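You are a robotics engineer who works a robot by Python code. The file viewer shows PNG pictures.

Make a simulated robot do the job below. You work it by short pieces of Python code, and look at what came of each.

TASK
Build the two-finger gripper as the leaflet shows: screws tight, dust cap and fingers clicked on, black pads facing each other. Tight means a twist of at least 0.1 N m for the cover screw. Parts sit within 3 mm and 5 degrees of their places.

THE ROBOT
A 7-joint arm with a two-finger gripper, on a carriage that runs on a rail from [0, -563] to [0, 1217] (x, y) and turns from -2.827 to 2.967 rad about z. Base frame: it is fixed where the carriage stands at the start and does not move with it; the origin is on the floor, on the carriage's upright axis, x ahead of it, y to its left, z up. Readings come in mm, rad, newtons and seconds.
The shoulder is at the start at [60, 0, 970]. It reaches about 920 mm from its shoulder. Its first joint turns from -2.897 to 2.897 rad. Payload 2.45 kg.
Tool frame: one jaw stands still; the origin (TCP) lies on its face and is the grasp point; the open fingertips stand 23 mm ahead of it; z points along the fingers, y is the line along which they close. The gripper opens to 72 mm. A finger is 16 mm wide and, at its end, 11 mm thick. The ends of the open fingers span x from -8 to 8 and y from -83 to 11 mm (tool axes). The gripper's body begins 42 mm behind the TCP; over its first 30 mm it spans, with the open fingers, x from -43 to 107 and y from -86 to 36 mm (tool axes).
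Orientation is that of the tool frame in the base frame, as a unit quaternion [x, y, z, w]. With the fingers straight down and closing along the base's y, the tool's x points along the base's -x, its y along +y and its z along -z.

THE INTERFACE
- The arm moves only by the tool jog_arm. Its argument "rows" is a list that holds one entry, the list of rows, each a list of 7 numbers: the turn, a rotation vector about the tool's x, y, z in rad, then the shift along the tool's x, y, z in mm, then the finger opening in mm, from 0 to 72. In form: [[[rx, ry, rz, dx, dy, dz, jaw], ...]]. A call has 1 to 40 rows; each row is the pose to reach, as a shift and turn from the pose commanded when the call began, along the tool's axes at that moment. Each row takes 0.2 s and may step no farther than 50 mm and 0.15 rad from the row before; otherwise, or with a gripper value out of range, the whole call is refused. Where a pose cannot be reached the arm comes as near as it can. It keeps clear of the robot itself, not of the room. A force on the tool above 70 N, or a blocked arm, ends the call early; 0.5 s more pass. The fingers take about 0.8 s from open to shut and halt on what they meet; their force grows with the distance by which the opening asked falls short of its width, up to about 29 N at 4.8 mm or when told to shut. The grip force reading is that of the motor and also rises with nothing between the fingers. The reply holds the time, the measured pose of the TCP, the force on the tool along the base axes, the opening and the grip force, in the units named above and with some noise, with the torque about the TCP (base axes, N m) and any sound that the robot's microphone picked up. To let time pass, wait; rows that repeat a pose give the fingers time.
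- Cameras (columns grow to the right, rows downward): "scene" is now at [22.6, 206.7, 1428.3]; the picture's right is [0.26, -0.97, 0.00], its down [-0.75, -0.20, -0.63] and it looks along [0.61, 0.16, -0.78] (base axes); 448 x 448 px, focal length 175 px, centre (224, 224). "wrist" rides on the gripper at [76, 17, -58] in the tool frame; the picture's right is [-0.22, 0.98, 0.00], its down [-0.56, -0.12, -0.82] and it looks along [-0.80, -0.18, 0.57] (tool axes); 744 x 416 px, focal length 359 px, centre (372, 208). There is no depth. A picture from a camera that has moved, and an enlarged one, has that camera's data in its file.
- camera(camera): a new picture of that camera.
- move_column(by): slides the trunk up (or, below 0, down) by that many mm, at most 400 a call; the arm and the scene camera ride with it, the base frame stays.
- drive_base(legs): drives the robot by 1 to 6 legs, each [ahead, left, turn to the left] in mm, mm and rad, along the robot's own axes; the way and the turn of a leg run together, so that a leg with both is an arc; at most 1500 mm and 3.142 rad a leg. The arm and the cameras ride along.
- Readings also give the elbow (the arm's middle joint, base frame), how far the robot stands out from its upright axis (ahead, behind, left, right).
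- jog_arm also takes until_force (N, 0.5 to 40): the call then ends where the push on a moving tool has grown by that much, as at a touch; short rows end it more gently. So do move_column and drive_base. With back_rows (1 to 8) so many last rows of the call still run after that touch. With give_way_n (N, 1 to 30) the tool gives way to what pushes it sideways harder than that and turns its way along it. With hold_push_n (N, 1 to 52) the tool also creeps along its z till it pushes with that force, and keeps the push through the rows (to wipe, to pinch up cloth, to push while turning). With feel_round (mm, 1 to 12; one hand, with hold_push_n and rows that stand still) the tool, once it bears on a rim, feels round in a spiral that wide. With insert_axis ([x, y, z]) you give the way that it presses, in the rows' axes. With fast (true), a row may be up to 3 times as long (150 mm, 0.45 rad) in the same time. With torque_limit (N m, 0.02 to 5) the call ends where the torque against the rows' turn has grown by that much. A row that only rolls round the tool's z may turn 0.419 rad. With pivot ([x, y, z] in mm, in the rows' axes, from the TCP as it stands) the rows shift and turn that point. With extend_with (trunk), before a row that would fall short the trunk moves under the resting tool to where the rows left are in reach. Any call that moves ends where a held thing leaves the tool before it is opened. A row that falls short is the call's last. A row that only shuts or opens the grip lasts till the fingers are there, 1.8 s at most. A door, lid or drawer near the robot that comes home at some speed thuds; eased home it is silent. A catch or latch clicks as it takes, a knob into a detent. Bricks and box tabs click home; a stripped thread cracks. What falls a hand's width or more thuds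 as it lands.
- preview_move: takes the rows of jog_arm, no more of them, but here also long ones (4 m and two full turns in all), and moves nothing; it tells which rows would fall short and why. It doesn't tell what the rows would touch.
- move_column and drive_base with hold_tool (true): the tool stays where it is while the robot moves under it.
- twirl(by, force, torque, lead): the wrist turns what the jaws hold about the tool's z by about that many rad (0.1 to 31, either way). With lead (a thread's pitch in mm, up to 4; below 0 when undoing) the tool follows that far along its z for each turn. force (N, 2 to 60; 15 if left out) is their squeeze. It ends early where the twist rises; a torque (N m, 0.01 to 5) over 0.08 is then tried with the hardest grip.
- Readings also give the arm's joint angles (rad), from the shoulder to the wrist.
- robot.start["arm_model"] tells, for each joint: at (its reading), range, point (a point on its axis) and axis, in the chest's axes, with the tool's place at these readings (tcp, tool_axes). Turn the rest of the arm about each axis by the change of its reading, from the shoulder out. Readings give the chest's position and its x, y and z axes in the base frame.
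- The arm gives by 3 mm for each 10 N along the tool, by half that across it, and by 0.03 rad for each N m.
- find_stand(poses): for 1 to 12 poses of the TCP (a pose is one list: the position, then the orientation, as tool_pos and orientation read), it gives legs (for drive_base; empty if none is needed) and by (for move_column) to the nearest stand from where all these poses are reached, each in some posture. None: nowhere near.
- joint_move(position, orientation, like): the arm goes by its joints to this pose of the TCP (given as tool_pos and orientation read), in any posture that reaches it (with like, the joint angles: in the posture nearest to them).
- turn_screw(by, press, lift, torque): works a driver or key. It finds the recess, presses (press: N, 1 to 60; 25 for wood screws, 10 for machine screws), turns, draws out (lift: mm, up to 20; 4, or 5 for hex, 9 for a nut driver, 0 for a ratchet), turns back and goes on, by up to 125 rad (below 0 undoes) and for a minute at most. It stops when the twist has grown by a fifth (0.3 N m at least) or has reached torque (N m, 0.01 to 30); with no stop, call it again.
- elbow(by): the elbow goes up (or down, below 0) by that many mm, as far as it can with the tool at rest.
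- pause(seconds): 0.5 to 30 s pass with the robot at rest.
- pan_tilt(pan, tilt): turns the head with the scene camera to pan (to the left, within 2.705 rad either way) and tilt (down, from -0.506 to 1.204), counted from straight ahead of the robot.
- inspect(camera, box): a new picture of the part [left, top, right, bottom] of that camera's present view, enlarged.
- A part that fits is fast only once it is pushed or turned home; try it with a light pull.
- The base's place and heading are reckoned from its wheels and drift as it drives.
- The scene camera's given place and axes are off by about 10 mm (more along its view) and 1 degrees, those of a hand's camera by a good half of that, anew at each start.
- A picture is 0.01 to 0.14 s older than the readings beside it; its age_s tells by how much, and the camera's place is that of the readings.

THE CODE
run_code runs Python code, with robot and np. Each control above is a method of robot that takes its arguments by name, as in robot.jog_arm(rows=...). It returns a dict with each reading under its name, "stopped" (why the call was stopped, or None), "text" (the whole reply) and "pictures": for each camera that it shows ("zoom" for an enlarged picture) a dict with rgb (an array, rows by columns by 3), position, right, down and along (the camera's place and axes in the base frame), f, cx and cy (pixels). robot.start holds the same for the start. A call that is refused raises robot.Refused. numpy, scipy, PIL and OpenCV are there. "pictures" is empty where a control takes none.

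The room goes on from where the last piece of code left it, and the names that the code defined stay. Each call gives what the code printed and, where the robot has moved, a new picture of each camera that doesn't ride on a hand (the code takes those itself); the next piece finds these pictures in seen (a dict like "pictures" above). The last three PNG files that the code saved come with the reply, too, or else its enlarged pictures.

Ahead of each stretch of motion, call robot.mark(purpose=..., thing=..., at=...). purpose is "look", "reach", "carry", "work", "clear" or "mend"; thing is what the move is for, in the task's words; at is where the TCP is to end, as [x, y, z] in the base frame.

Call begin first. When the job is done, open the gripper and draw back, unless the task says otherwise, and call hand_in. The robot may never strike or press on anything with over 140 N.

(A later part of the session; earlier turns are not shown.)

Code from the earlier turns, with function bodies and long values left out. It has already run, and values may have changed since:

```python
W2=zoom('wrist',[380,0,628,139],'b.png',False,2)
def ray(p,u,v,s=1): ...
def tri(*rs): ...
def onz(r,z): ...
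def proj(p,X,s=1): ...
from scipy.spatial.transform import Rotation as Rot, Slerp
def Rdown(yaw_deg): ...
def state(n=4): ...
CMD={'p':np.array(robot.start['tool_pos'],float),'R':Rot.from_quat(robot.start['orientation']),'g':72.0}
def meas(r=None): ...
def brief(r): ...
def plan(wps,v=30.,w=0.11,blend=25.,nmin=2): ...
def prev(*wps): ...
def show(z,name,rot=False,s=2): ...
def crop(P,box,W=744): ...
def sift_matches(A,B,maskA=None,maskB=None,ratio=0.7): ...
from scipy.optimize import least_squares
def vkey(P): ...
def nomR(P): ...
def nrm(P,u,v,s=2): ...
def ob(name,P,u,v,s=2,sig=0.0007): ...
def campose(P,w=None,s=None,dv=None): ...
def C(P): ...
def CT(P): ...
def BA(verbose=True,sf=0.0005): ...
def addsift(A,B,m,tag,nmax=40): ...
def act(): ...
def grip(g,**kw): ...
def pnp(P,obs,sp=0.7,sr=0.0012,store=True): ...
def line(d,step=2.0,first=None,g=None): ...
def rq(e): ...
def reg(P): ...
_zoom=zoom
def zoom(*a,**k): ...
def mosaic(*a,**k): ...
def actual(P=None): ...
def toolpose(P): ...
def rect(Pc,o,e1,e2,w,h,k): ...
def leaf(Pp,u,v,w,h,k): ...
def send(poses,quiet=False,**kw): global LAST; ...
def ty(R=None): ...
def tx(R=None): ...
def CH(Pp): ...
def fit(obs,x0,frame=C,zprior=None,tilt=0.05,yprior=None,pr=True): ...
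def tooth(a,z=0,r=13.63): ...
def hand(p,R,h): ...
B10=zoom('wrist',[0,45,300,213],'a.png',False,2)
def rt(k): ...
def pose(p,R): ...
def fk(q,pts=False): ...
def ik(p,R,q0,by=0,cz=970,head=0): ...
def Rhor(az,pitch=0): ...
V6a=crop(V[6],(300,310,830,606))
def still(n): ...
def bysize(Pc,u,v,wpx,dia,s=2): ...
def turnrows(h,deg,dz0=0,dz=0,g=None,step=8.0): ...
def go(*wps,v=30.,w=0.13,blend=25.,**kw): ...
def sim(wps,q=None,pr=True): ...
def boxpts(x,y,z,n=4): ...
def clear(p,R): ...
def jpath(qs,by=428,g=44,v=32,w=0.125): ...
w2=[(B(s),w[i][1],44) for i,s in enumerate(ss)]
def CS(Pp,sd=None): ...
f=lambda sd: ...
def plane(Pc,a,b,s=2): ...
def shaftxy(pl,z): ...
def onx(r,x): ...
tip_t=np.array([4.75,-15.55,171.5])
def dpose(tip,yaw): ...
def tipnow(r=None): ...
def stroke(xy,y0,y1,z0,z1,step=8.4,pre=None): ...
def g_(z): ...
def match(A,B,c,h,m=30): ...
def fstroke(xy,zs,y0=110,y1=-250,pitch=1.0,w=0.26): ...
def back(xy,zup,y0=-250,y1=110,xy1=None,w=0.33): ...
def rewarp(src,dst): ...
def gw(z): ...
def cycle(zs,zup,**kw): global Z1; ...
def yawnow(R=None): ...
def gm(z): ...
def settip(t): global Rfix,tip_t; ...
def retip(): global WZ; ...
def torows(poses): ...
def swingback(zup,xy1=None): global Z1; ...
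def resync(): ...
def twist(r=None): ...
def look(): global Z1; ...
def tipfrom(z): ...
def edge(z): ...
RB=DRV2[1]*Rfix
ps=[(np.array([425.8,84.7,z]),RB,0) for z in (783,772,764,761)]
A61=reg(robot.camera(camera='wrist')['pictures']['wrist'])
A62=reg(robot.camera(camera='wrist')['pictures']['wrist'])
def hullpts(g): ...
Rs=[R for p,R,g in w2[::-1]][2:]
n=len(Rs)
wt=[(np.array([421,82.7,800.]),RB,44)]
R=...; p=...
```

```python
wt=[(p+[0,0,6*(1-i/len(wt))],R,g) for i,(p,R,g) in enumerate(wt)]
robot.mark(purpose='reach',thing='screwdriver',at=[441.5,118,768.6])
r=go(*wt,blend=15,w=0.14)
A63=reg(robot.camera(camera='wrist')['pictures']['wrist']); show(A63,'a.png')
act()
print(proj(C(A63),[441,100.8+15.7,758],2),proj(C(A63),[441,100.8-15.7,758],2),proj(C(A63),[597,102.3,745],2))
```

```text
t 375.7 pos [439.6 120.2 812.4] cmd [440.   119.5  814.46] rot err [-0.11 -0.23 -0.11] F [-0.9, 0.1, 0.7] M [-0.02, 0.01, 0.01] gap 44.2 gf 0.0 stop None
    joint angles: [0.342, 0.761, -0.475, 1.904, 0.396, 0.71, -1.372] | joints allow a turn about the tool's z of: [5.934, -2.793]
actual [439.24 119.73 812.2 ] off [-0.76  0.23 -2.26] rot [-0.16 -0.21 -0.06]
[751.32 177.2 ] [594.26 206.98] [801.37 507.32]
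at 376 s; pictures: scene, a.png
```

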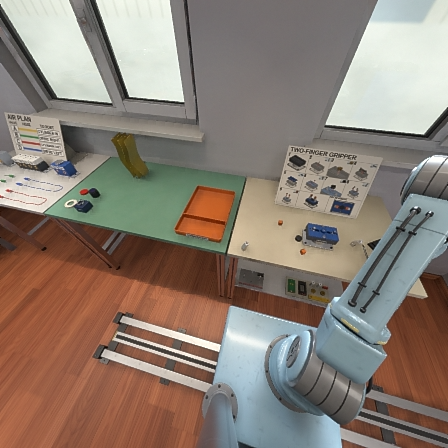

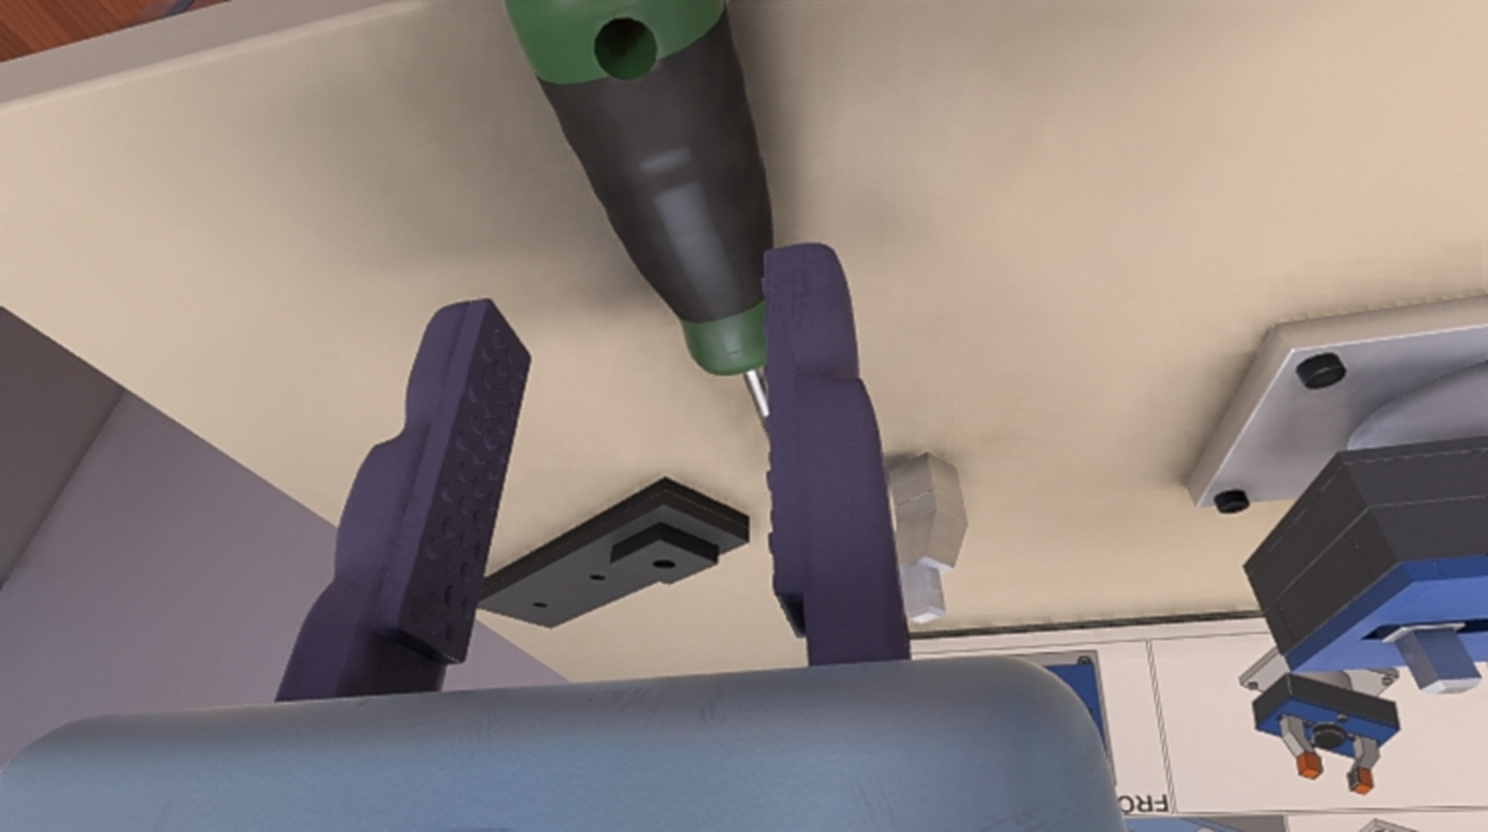

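```python
B63=zoom('wrist',[380,215,566,319],'b.png',False,2)
r=go(([441.5,120.8,769.3],Rdown(0),44),v=20)
r=grip(26)
A64=reg(robot.camera(camera='wrist')['pictures']['wrist']); show(A64,'a.png')
tipT=np.array([-156,-17,23.])
wd=[([441.5,120.8,800],Rdown(0),None),([452,124,812],Rdown(-25),None),([495,144,808],Rdown(-85),None),([502.4,147.4,790],Rdown(-95.5),None),([502.4,147.4,773],Rdown(-95.5),None)]
for p,R,g in plan(wd,30,0.14,15): print(p.round(),(p+R.apply(tipT)).round(),(p+R.apply(hullpts(32)))[:4].round().tolist())
```

```text
t 376.9 pos [441.2 119.1 768.4] cmd [441.5 120.8 769.3] rot err [ 0.   -0.11 -0.23] F [0.0, 0.2, -0.5] M [0.0, -0.01, -0.01] gap 44.2 gf 0.1 stop None
    joint angles: [0.372, 0.846, -0.428, 1.902, 0.497, 0.618, -1.407] | joints allow a turn about the tool's z of: [5.934, -2.967]
t 378.0 pos [441.7 120.6 767.7] cmd [441.5 120.8 769.3] rot err [ 0.   -0.11 -0.23] F [0.5, -0.5, 0.6] M [-0.02, 0.0, -0.04] gap 32.3 gf 28.6 stop None
    mean force: [-0.05, -0.01, -0.08] | joint angles: [0.37, 0.848, -0.428, 1.901, 0.496, 0.62, -1.405] | joints allow a turn about the tool's z of: [5.934, -2.967]
[442. 121. 777.] [598. 104. 754.] [[484.0, 35.0, 819.0], [484.0, 35.0, 849.0], [484.0, 157.0, 819.0], [484.0, 157.0, 849.0]]
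[442. 121. 795.] [598. 104. 772.] [[485.0, 35.0, 837.0], [485.0, 35.0, 867.0], [485.0, 157.0, 837.0], [485.0, 157.0, 867.0]]
[445. 122. 803.] [597.  85. 780.] [[476.0, 31.0, 845.0], [476.0, 31.0, 875.0], [492.0, 152.0, 845.0], [492.0, 152.0, 875.0]]
[448. 123. 807.] [594.  66. 784.] [[467.0, 29.0, 849.0], [467.0, 29.0, 879.0], [499.0, 146.0, 849.0], [499.0, 146.0, 879.0]]
[451. 124. 811.] [588.  48. 788.] [[458.0, 28.0, 853.0], [458.0, 28.0, 883.0], [505.0, 140.0, 853.0], [505.0, 140.0, 883.0]]
[456. 126. 812.] [582.  32. 789.] [[449.0, 30.0, 854.0], [449.0, 30.0, 884.0], [511.0, 135.0, 854.0], [511.0, 135.0, 884.0]]
[461. 128. 811.] [574.  19. 788.] [[442.0, 34.0, 853.0], [442.0, 34.0, 883.0], [518.0, 130.0, 853.0], [518.0, 130.0, 883.0]]
[467. 131. 811.] [563.   7. 788.] [[435.0, 40.0, 853.0], [435.0, 40.0, 883.0], [523.0, 125.0, 853.0], [523.0, 125.0, 883.0]]
[473. 134. 810.] [551.  -2. 787.] [[429.0, 48.0, 852.0], [429.0, 48.0, 882.0], [527.0, 120.0, 852.0], [527.0, 120.0, 882.0]]
[478. 136. 810.] [538.  -9. 787.] [[423.0, 57.0, 852.0], [423.0, 57.0, 882.0], [530.0, 116.0, 852.0], [530.0, 116.0, 882.0]]
[484. 139. 809.] [523. -13. 786.] [[419.0, 68.0, 851.0], [419.0, 68.0, 881.0], [533.0, 111.0, 851.0], [533.0, 111.0, 881.0]]
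[489. 141. 809.] [508. -14. 786.] [[415.0, 80.0, 851.0], [415.0, 80.0, 881.0], [534.0, 108.0, 851.0], [534.0, 108.0, 881.0]]
[495. 144. 806.] [492. -13. 783.] [[413.0, 93.0, 848.0], [413.0, 93.0, 878.0], [535.0, 104.0, 848.0], [535.0, 104.0, 878.0]]
[500. 146. 795.] [477.  -9. 772.] [[412.0, 107.0, 837.0], [412.0, 107.0, 867.0], [534.0, 102.0, 837.0], [534.0, 102.0, 867.0]]
[502. 147. 780.] [471.  -6. 757.] [[413.0, 113.0, 822.0], [413.0, 113.0, 852.0], [534.0, 101.0, 822.0], [534.0, 101.0, 852.0]]
[502. 147. 773.] [471.  -6. 750.] [[413.0, 113.0, 815.0], [413.0, 113.0, 845.0], [534.0, 101.0, 815.0], [534.0, 101.0, 845.0]]
at 378 s; pictures: scene, b.png, a.png
```

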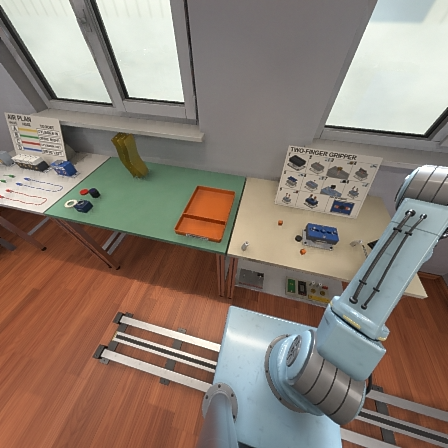

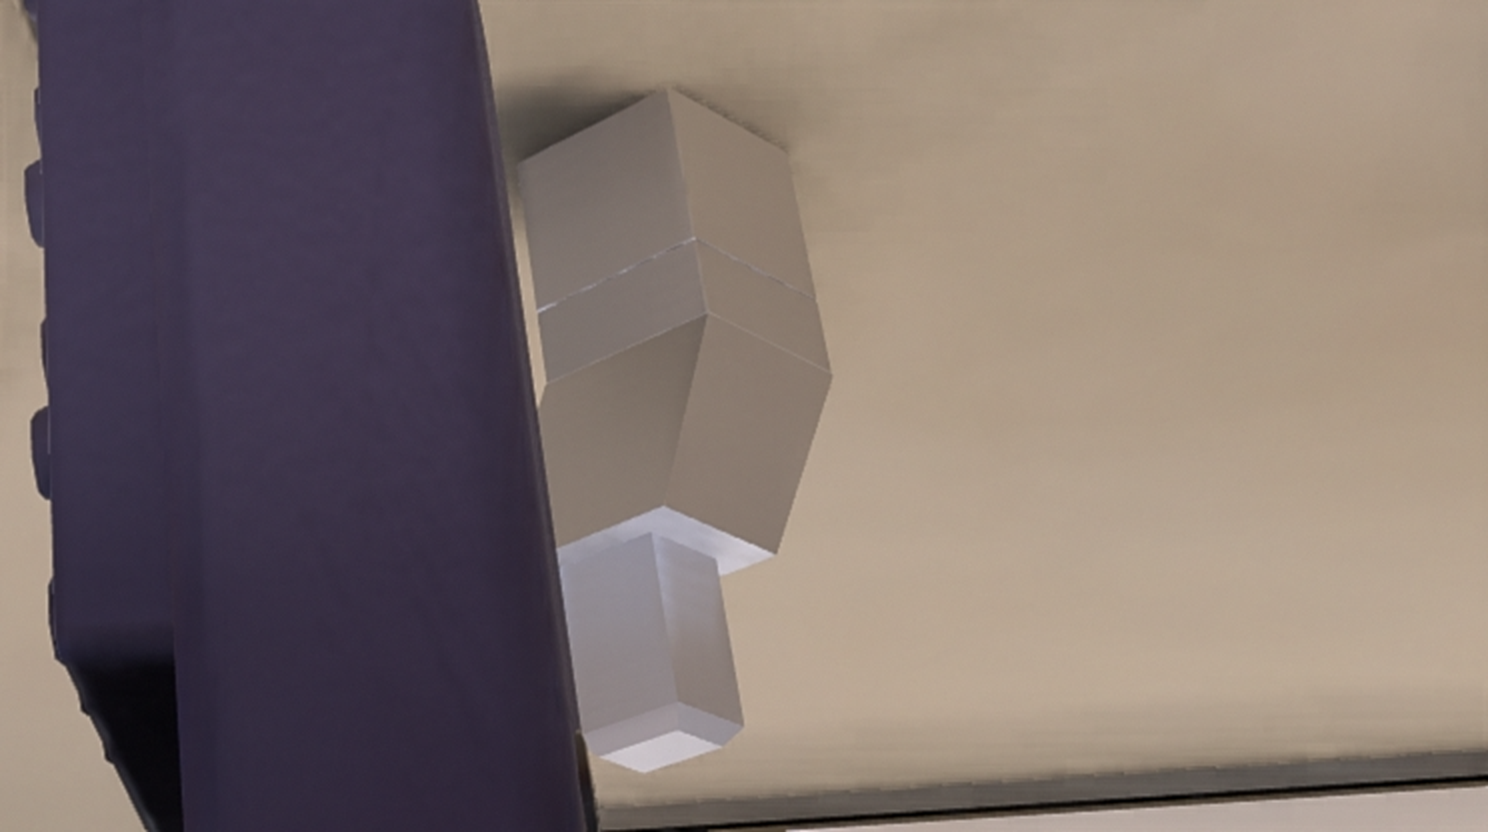

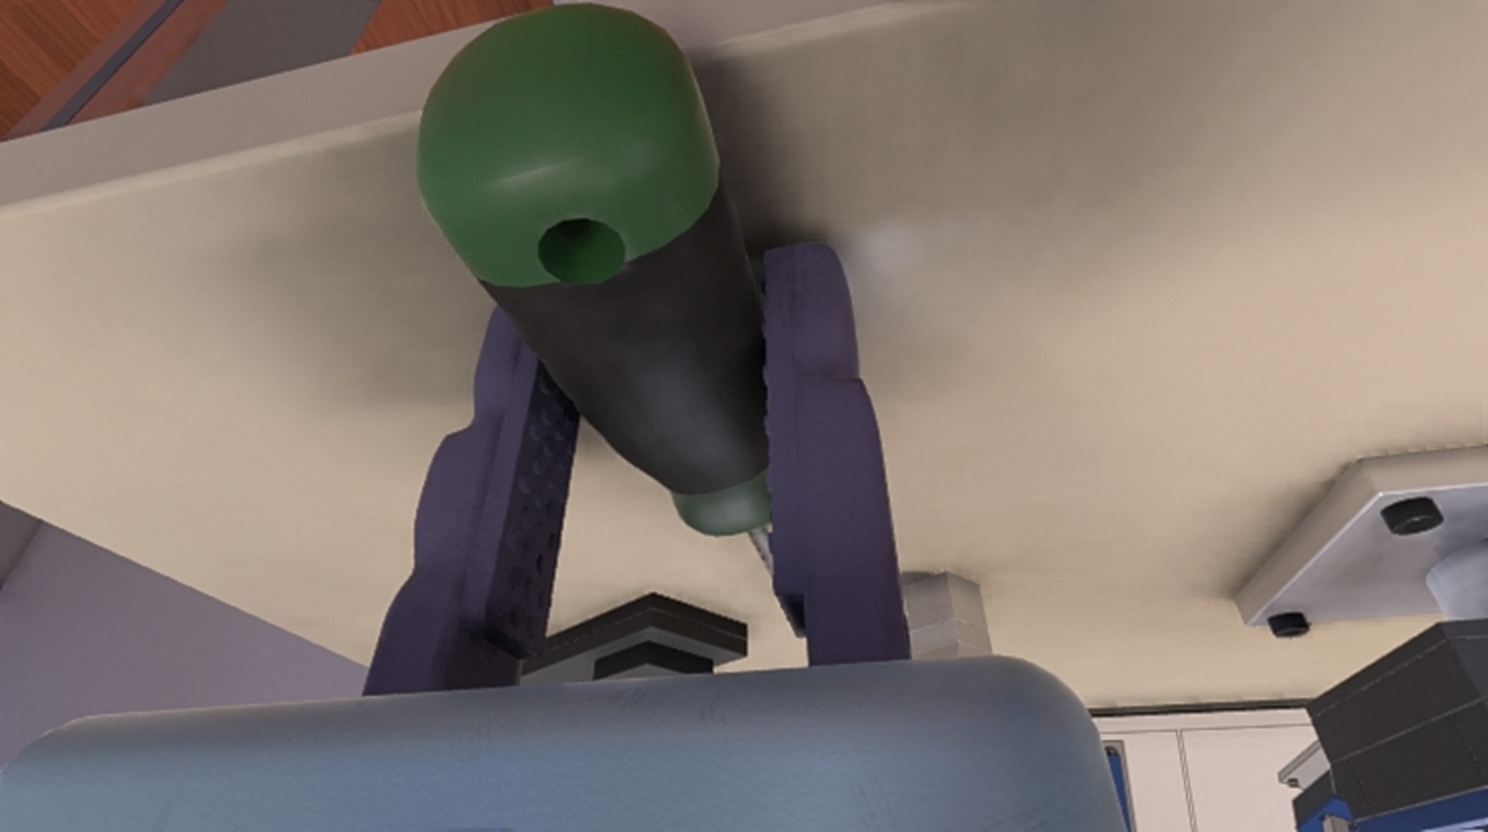

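```python
wd=[([441.5,120.8,800],Rdown(0),None),([452,124,812],Rdown(-25),None),([493,139,808],Rdown(-85),None),([499.5,141.5,790],Rdown(-95.5),None),([499.5,141.5,772],Rdown(-95.5),None)]
robot.mark(purpose='carry',thing='screwdriver',at=[499.5,141.5,768.5])
r=go(*wd,blend=15,w=0.14)
r=send(line([0,0,-8],1.5),until_force=3)
A65=reg(robot.camera(camera='wrist')['pictures']['wrist']); show(A65,'a.png')
act()
S20=_zoom('scene',[270,212,318,260],'b.png',False,2)
```

```text
t 381.6 pos [498.8 139.6 770.9] cmd [499.5 141.5 772. ] rot err [ 0.23 -0.25  0.07] F [-0.1, -0.3, -1.4] M [0.04, -0.03, 0.0] gap 32.3 gf 28.8 stop None
    joint angles: [0.009, 1.072, -0.899, 1.77, 0.812, 1.042, -0.049] | joints allow a turn about the tool's z of: [4.014, -4.538]
t 383.0 pos [497.7 140.  768.3] cmd [499.5  141.5  768.63] rot err [ 0.15 -0.17  0.07] F [-0.8, 0.5, 0.2] M [-0.02, 0.01, 0.0] gap 32.3 gf 27.8 stop stopped in row 5: the force on the tool changed by as much as was asked; the commanded pose now lies on the row's line, as far along as the tool got
    joint angles: [0.009, 1.077, -0.895, 1.768, 0.815, 1.037, -0.047] | joints allow a turn about the tool's z of: [4.014, -4.538] | stopped in row 5: the force on the tool changed by as much as was asked; the commanded pose now lies on the row's line, as far along as the tool got
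actual [498.16 141.01 768.22] off [-1.34 -0.49 -0.42] rot [ 0.18 -0.22  0.19]
at 383 s; pictures: scene, a.png, b.png
```

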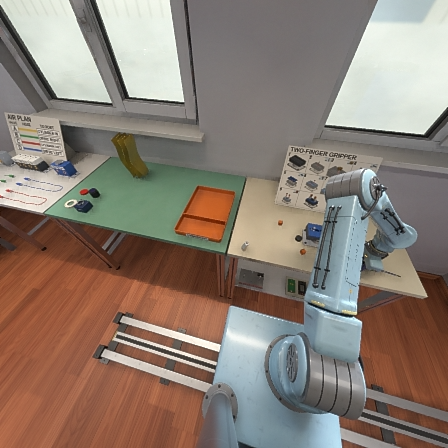

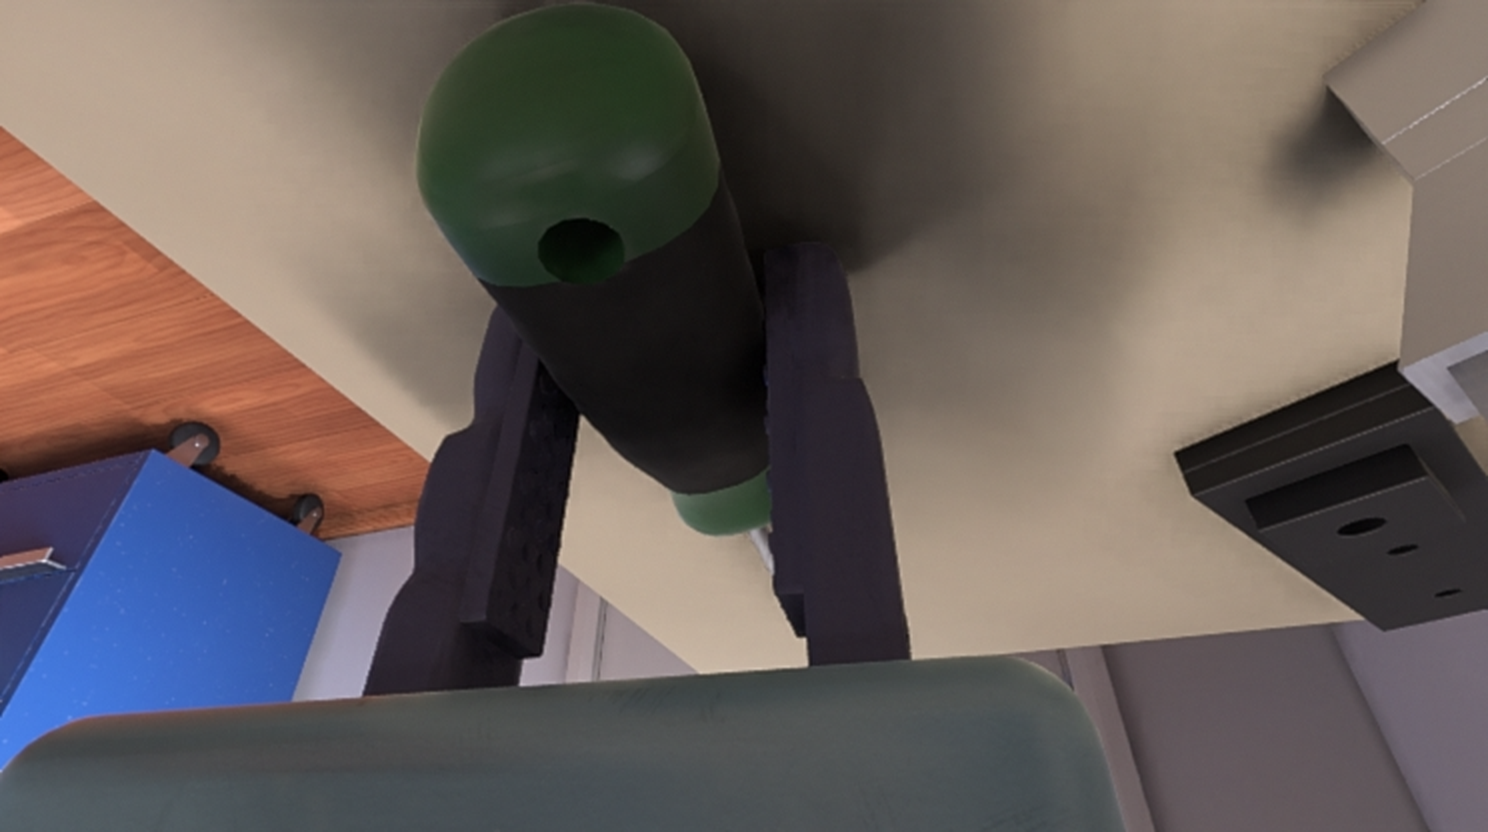

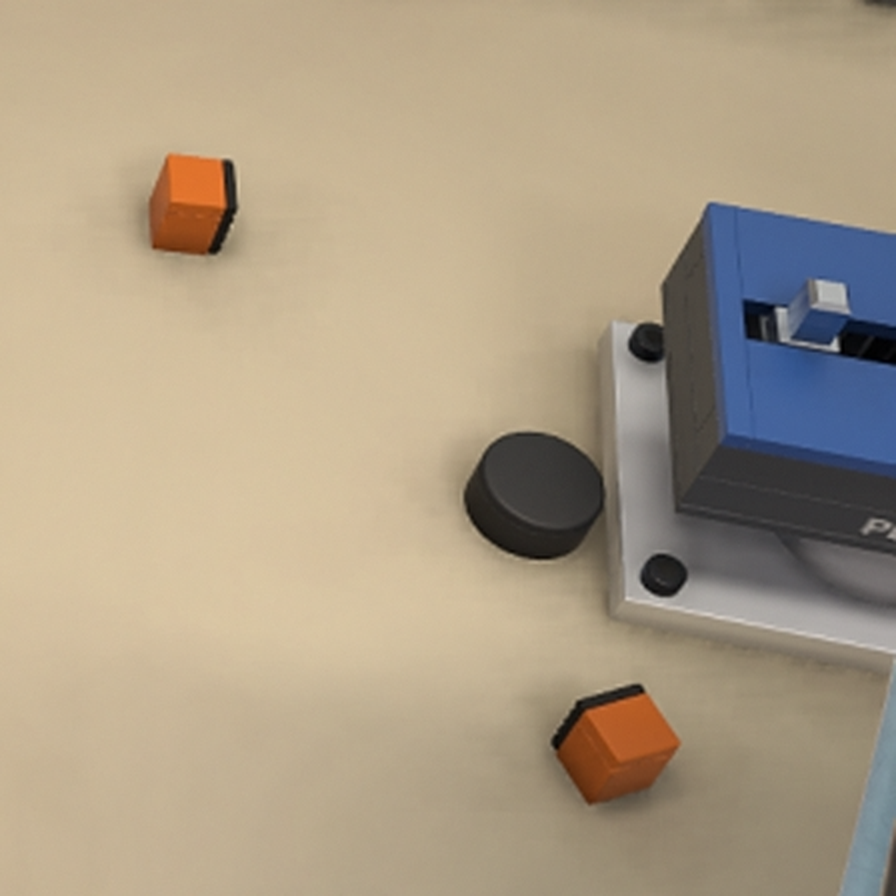

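```python
cs=CS(S20)
print('plate corners',onz(ray(cs,624,597,2),748.2),onz(ray(cs,614,321,2),748.2))
print('padB',[onz(ray(cs,*q,2),759.6) for q in [(617,765),(680,741),(646,693),(583,713)]])
print('padA',[onz(ray(cs,*q,2),760.5) for q in [(168,202),(225,207),(222,160),(168,155)]])
for zz in (752,753.2,755): print([onz(ray(cs,*q,2),zz) for q in [(543,481),(483,470),(603,492),(530,432),(556,530)]])
show(B10,'a.png'); print(B10['position'],W2['position'])
show(V6a,'b.png')
```

```text
plate corners [531.51 371.55 748.2 ] [620.04 371.32 748.2 ]
padB [array([474.37, 378.77, 759.6 ]), array([484.66, 364.17, 759.6 ]), array([496.27, 371.47, 759.6 ]), array([486.94, 386.15, 759.6 ])]
padA [array([621.67, 489.99, 760.5 ]), array([623.62, 475.17, 760.5 ]), array([640.14, 476.64, 760.5 ]), array([638.38, 490.86, 760.5 ])]
[array([559.56, 391.65, 752.  ]), array([559.34, 406.34, 752.  ]), array([559.78, 377.05, 752.  ]), array([574.44, 394.61, 752.  ]), array([545.01, 388.76, 752.  ])]
[array([558.61, 392.06, 753.2 ]), array([558.39, 406.71, 753.2 ]), array([558.82, 377.47, 753.2 ]), array([573.46, 395.01, 753.2 ]), array([544.09, 389.17, 753.2 ])]
[array([557.18, 392.66, 755.  ]), array([556.96, 407.28, 755.  ]), array([557.4 , 378.11, 755.  ]), array([571.99, 395.61, 755.  ]), array([542.7 , 389.78, 755.  ])]
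[434.9 473.6 874.2] [ 271.   273.8 1161.2]
at 383 s; pictures: a.png, b.png
```

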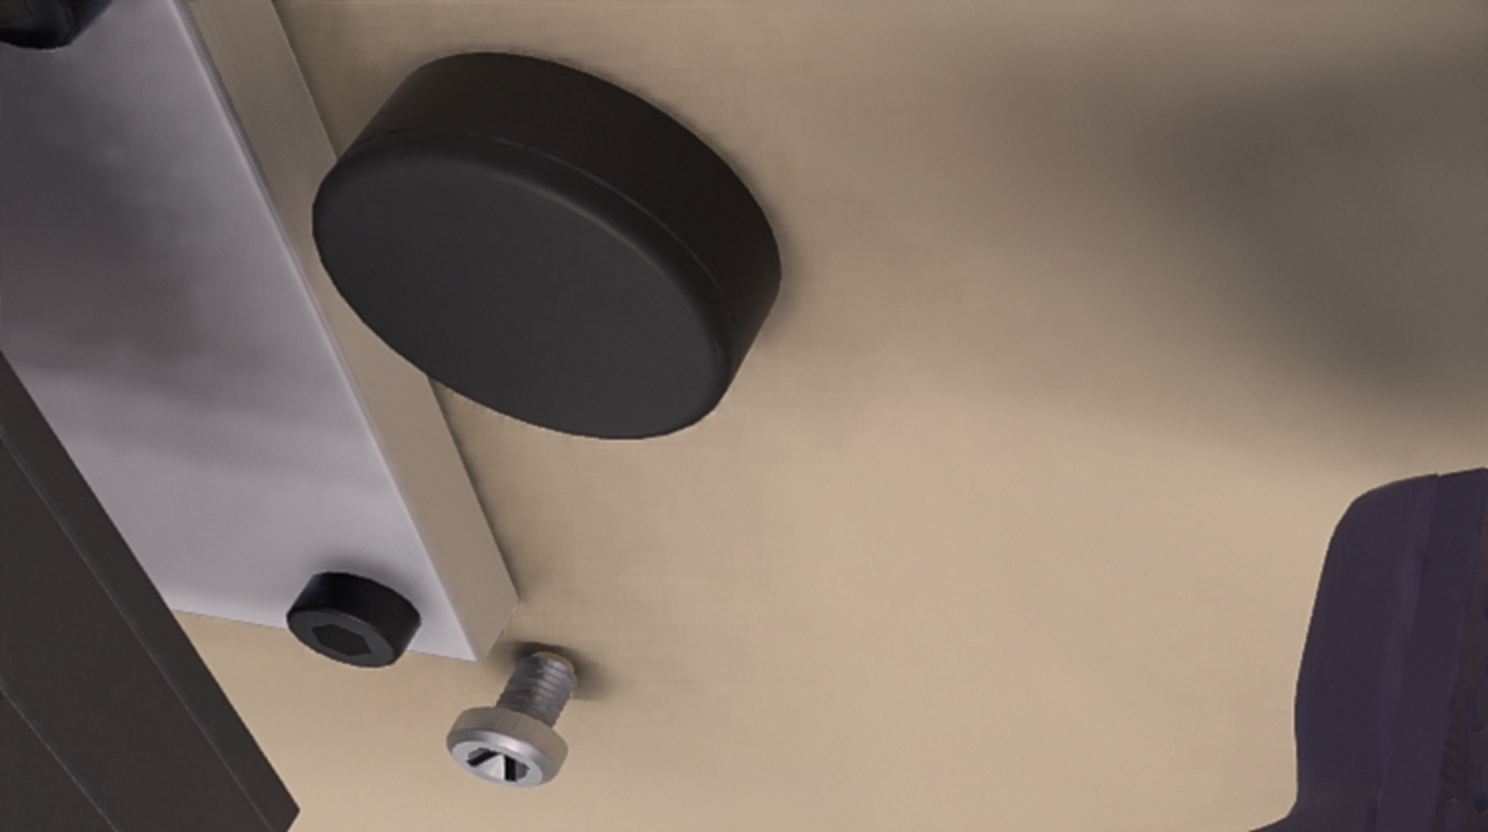

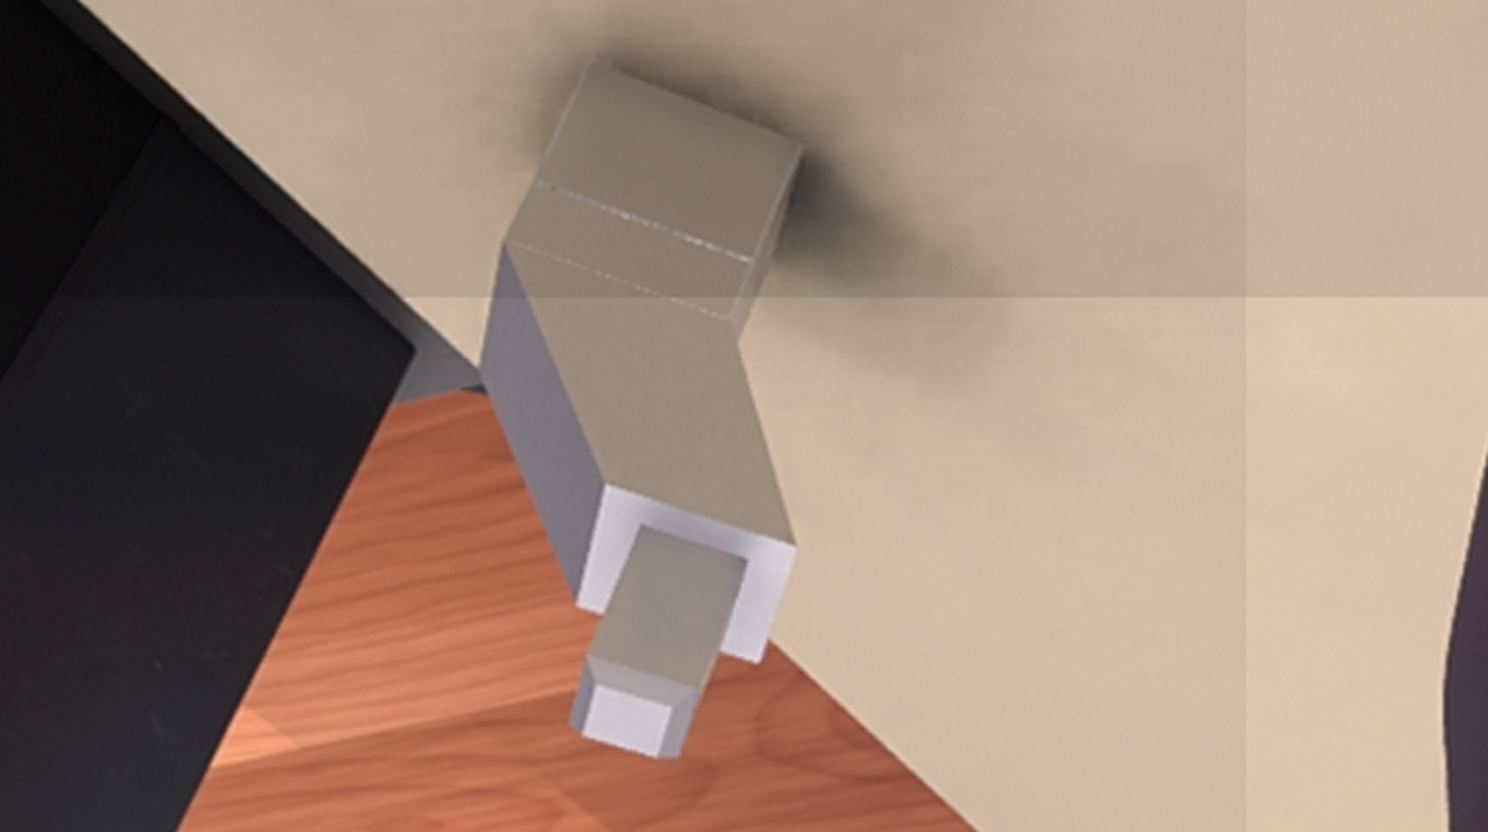

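```python
def circ(cam,groups,x0,zpri,rpri=None):
    # groups: list of point lists, one z each ; x0=[x,y,r,z1,z2..]
    def f(x):
        r=[]
        for k,g in enumerate(groups):
            for q in g: r.append(np.linalg.norm(onz(ray(cam,*q,2),x[3+k])[:2]-x[:2])-x[2])
        for k,(z,s) in zpri.items(): r.append((x[3+k]-z)/s*0.1)
        if rpri: r.append((x[2]-rpri[0])/rpri[1]*0.1)
        return r
    s=least_squares(f,x0); print('circ',s.x,'rms',np.sqrt(np.mean(s.fun**2)).round(3)); return s.x
circ(C(B10),[[(420,72),(495,52),(570,67),(650,104),(720,162),(765,220),(781,270)],[(313,215),(325,275),(370,335),(440,388),(530,423),(625,438),(700,420)]],[558,392,15,740.2,752],{0:(740.2,0.01)})
print(onz(ray(C(B10),479,659,2),748.2),onz(ray(C(B10),518,600,2),740.2))
def Rlean(yaw,t): return Rdown(yaw)*Rot.from_euler('y',-t,degrees=True)
RC=Rlean(-90,12)
CAP=np.array([558.3,392.3,748.5])
pc=CAP-RC.apply([0,-15.3-1.0,18.0])
print(pc); print((pc+RC.apply(hullpts(42))).round(1))
```

```text
circ [558.84 391.26  14.9  740.2  754.12] rms 0.215
[620.79 370.18 748.2 ] [619.58 371.23 740.2 ]
[574.6  396.04 766.11]
[[488.6 362.7 816.1]
 [488.6 369.  845.5]
 [610.6 362.7 816.1]
 [610.6 369.  845.5]
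 [488.6 509.4 784.9]
 [488.6 515.7 814.3]
 [610.6 509.4 784.9]
 [610.6 515.7 814.3]
 [585.6 383.4 745.3]
 [574.6 383.4 745.3]
 [532.6 383.4 745.3]
 [521.6 383.4 745.3]
 [585.6 399.1 741.9]
 [574.6 399.1 741.9]
 [532.6 399.1 741.9]
 [521.6 399.1 741.9]
 [591.6 392.4 787.3]
 [515.6 392.4 787.3]
 [591.6 408.  784. ]
 [515.6 408.  784. ]]
at 383 s; pictures: none, as the robot has not moved
```

```python
robot.mark(purpose='clear',thing='screwdriver',at=[501,141.5,815])
r=send([(CMD['p']+0.4*ty(CMD['R']),CMD['R'],37),(CMD['p']+1.8*ty(CMD['R']),CMD['R'],42)])
CAP=np.array([558.7,392.0,750.0])
pc=CAP-RC.apply([0,-14.9-1.2,18.0])
robot.mark(purpose='reach',thing='dust cap',at=[float(x) for x in pc])
r=go(([501.5,141.5,822],None,42),([515,215,862],Rlean(-94,3),42),([566,395,858],RC,42),(pc+[1.0,1,32],RC,42),v=38)
A66=reg(robot.camera(camera='wrist')['pictures']['wrist']); show(A66,'a.png')
B66=zoom('wrist',[200,20,479,176],'b.png',False,2)
act()
```

```text
t 384.1 pos [500.1 140.4 768.6] cmd [501.29 141.33 768.63] rot err [ 0.15 -0.17  0.07] F [-0.4, -0.2, 0.3] M [0.03, 0.0, 0.02] gap 41.7 gf 0.1 stop None
    joint angles: [0.009, 1.079, -0.895, 1.765, 0.813, 1.04, -0.042] | joints allow a turn about the tool's z of: [4.014, -4.538]
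t 387.2 pos [575.  395.3 801.2] cmd [575.8  396.74 799.61] rot err [ 0.15 -0.17 -0.06] F [1.3, 0.7, 0.3] M [0.0, 0.0, 0.03] gap 41.7 gf 0.0 stop None
    joint angles: [-0.674, 1.108, -1.072, 1.81, 0.738, 1.009, 0.492] | joints allow a turn about the tool's z of: [3.491, -5.061]
actual [575.12 395.37 800.52] off [-0.68 -1.37  0.92] rot [ 0.17 -0.15 -0.01]
at 387 s; pictures: scene, a.png, b.png
```

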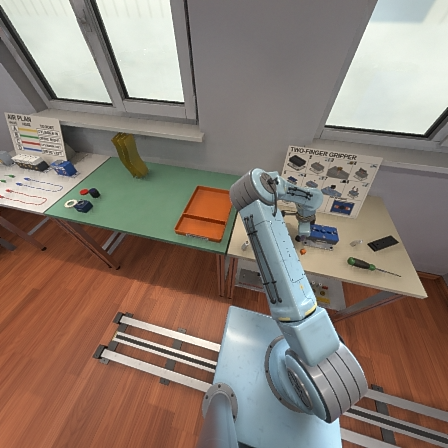

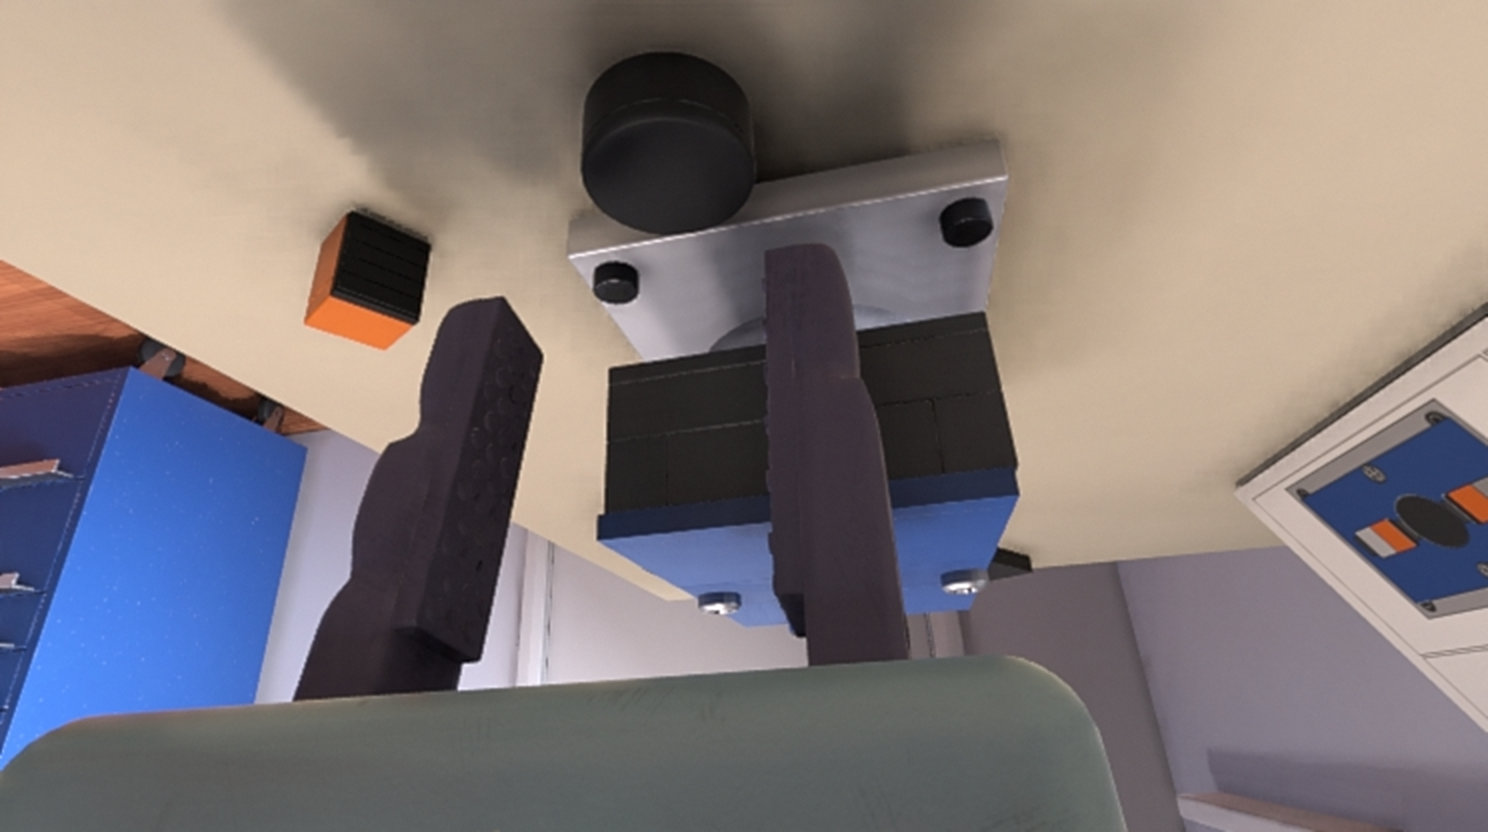

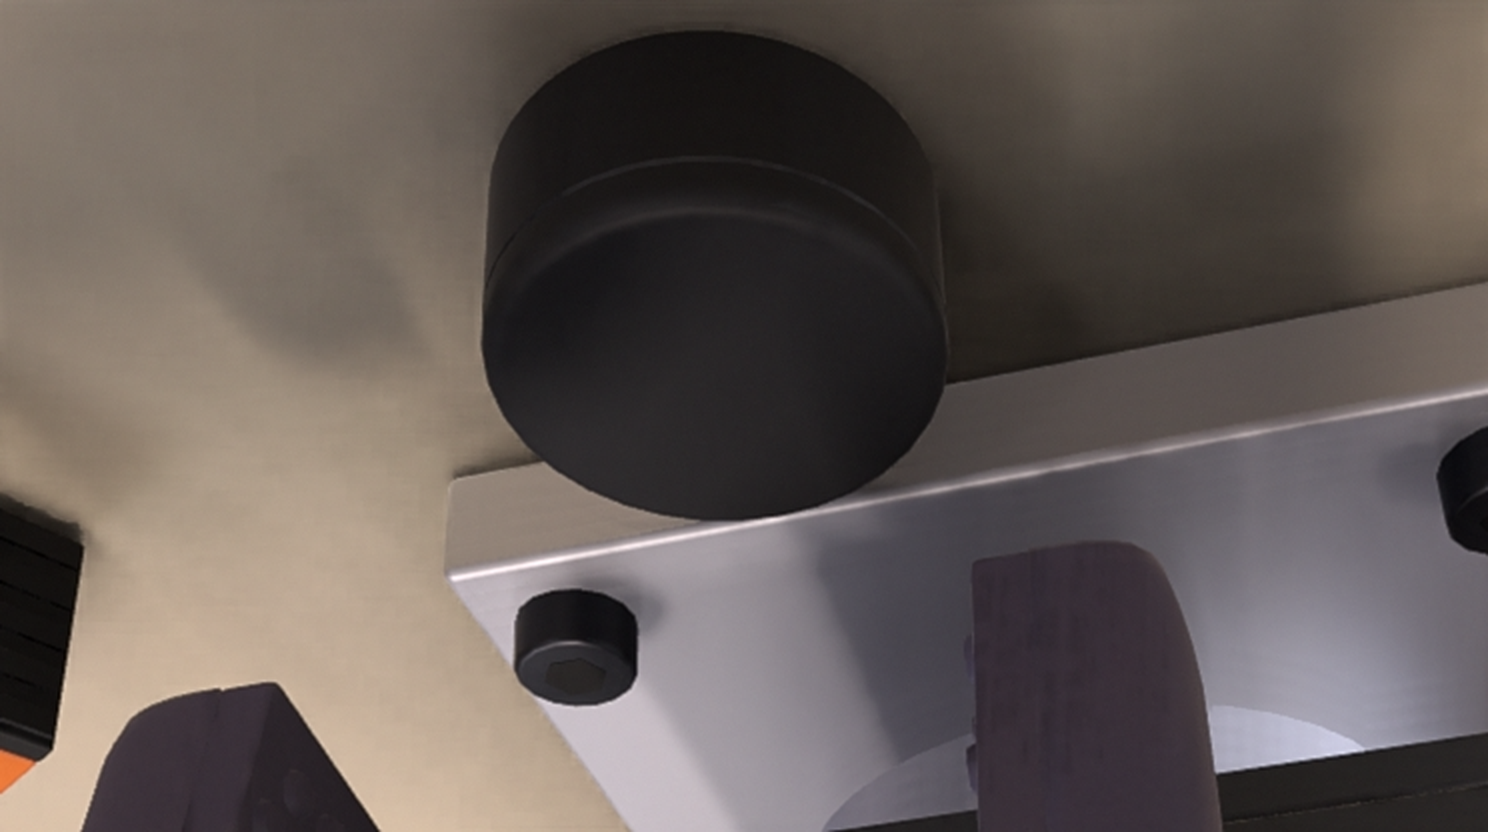

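```python
p,R=pnp(A66,[((530.3,371.9,748.2),A66,569,258),((620.3,371.9,748.2),A66,1008,177),((539.25,368.85,809.7),A66,597,540),((611.25,368.85,809.7),A66,1019,494),((545.23,306.8,814.6),A66,720,609),((605.27,306.9,814.6),A66,965,589)])
x=circ(C(B66),[[(492,170),(525,103),(600,49),(705,29),(800,48),(880,100),(928,165)],[(483,360),(503,420),(560,474),(640,510),(730,520),(830,502),(900,457),(943,385)],[(560,193),(700,157),(850,193)]],[558,392,15,740.2,752,750],{0:(740.2,0.01)})
print(p,p-CMD['p'])
```

```text
pnp dv [ 1.12  1.3  -0.11] [-0.09  0.12 -0.1 ] res [-3.71 -3.37 -3.12 -1.33  7.35 -2.32  0.77  0.47 -0.63  4.23 -1.93  3.57]
circ [559.98 393.61  15.07 740.2  753.73 750.76] rms 0.069
[576.24 396.67 800.42] [ 0.44 -0.07  0.81]
at 387 s; pictures: none, as the robot has not moved
```

```python
pg=CMD['p']+[-0.2,0.7,-32.6]
r=go((pg,RC,40),v=16)
r=grip(23)
A67=reg(robot.camera(camera='wrist')['pictures']['wrist']); show(A67,'a.png')
B67=zoom('wrist',[200,70,479,226],'b.png',False,2)
act()
```

```text
t 388.5 pos [575.4 396.2 766.6] cmd [575.6  397.44 767.01] rot err [ 0.15 -0.17 -0.06] F [0.2, -1.7, 0.3] M [0.0, 0.03, 0.0] gap 41.7 gf 0.0 stop None
    joint angles: [-0.663, 1.168, -1.038, 1.808, 0.819, 0.97, 0.476] | joints allow a turn about the tool's z of: [3.316, -5.061]
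t 389.7 pos [575.4 396.2 766.5] cmd [575.6  397.44 767.01] rot err [ 0.15 -0.17 -0.06] F [0.2, -0.3, -0.9] M [0.01, 0.02, -0.05] gap 29.4 gf 28.2 stop None
    mean force: [0.09, 0.06, -0.05] | joint angles: [-0.663, 1.168, -1.038, 1.808, 0.819, 0.97, 0.476] | joints allow a turn about the tool's z of: [3.316, -5.061]
actual [575.   397.2  766.38] off [-0.6  -0.25 -0.62] rot [ 0.12 -0.17 -0.04]
at 390 s; pictures: scene, a.png, b.png
```

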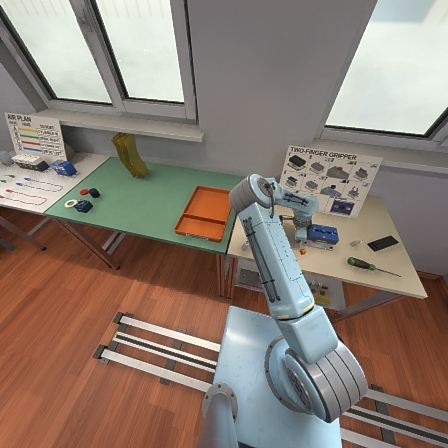

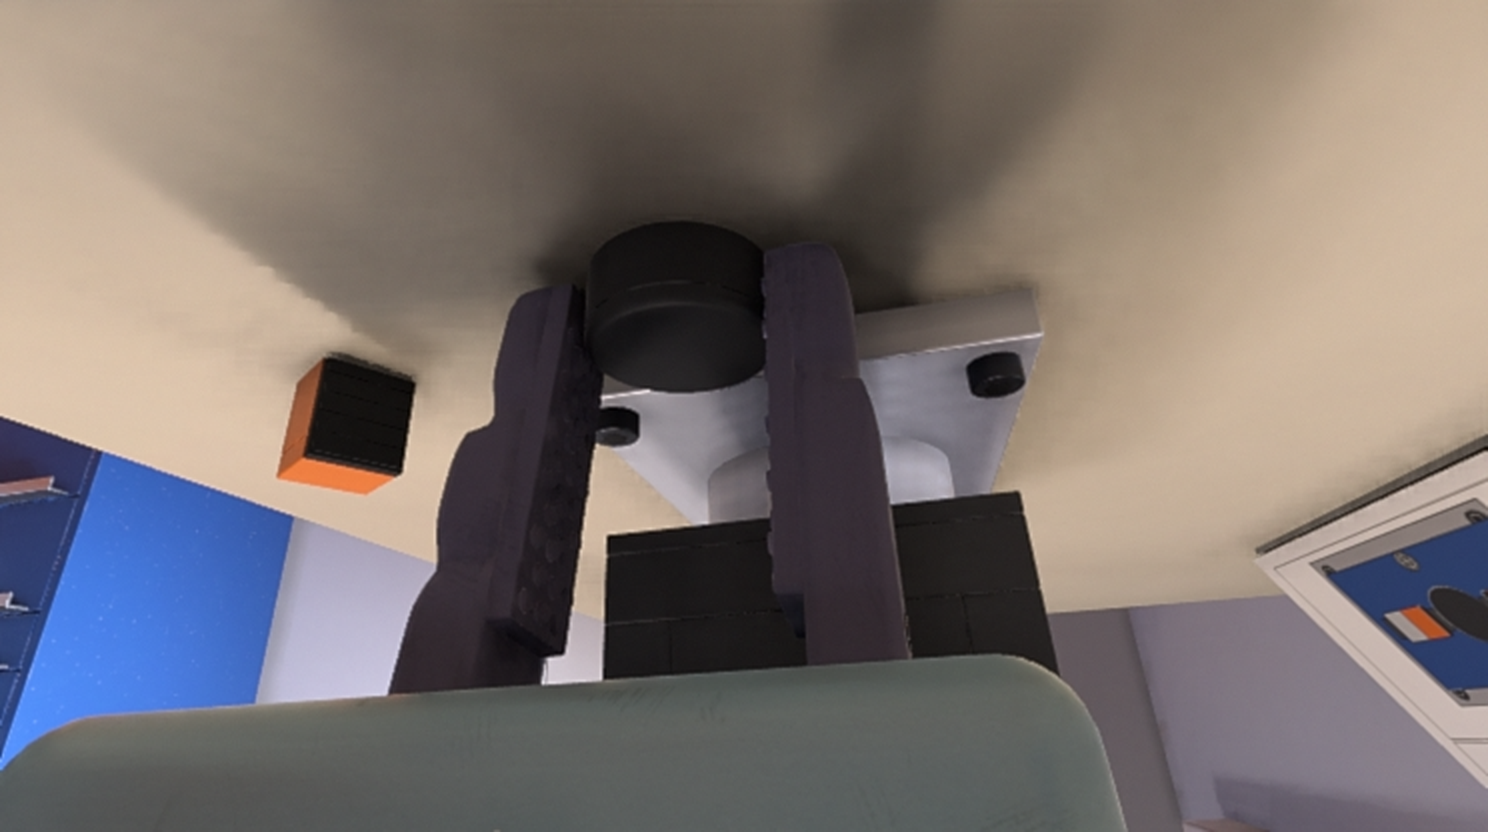

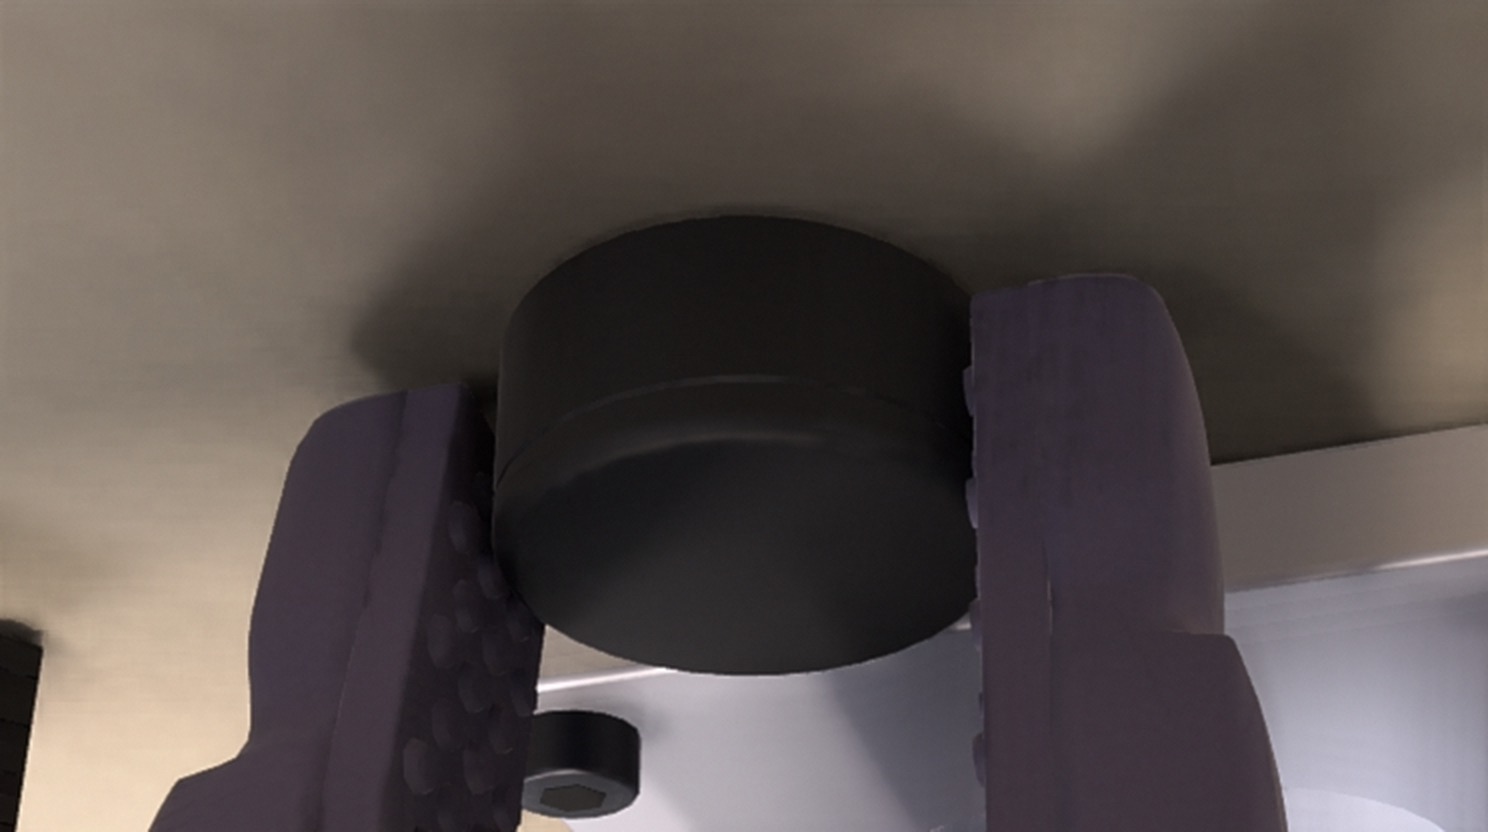

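```python
x=circ(C(B67),[[(505,335),(540,284),(620,236),(730,215),(850,230),(940,270)],[(497,565),(545,622),(630,660),(740,675),(860,662),(950,625)],[(570,411),(730,376),(860,388)]],[560,392,15,740.2,752,750],{0:(740.2,0.3)},rpri=(15.05,0.02))
p,R=actual(B67)
cap_t=R.inv().apply(np.array([x[0],x[1],x[3]])-p); print('cap bottom centre in tool',cap_t)
RC2=Rlean(-45,12)
BOSS=np.array([575.25,306.85,820.7])
ph=BOSS+[0,0,5]-RC2.apply(cap_t)
print(ph); print((ph+[0,0,-16]+RC2.apply(hullpts(38))).round(1))
robot.mark(purpose='carry',thing='dust cap',at=[float(v) for v in ph+[0,0,-16]])
r=go((CMD['p']+[0,3,70],None,None),(CMD['p']+[0,0,105],Rlean(-86,12),None),(ph+[0,5,18],RC2,None),(ph,RC2,None),blend=14)
A68=reg(robot.camera(camera='wrist')['pictures']['wrist']); show(A68,'a.png')
B68=zoom('wrist',[200,40,479,196],'b.png',False,2)
act()
```

```text
circ [560.49 392.71  15.05 740.   753.34 750.43] rms 0.095
cap bottom centre in tool [  1.02 -14.58  26.7 ]
[582.34 320.38 852.03]
[[545.1 236.  886.1]
 [540.7 240.4 915.4]
 [631.4 322.3 886.1]
 [627.  326.7 915.4]
 [441.4 339.7 854.9]
 [436.9 344.2 884.2]
 [527.6 426.  854.9]
 [523.2 430.4 884.2]
 [599.  319.2 815.2]
 [591.3 311.5 815.2]
 [564.4 284.6 815.2]
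 [556.6 276.8 815.2]
 [588.  330.3 811.9]
 [580.2 322.5 811.9]
 [553.3 295.7 811.9]
 [545.5 287.9 811.9]
 [597.  329.8 857.3]
 [546.  278.9 857.3]
 [585.9 340.9 853.9]
 [535.  290.  853.9]]
t 392.5 pos [582.9 320.5 851.1] cmd [582.34 320.38 852.03] rot err [-0.02 -0.06 -0.08] F [-0.5, 0.3, -0.6] M [0.02, -0.02, 0.01] gap 29.4 gf 28.5 stop None
    joint angles: [-0.396, 0.834, -0.833, 1.848, 0.661, 0.738, -0.288] | joints allow a turn about the tool's z of: [4.538, -4.189]
actual [581.65 320.16 851.39] off [-0.7  -0.22 -0.65] rot [ 0.01 -0.06 -0.01]
at 393 s; pictures: scene, a.png, b.png
```

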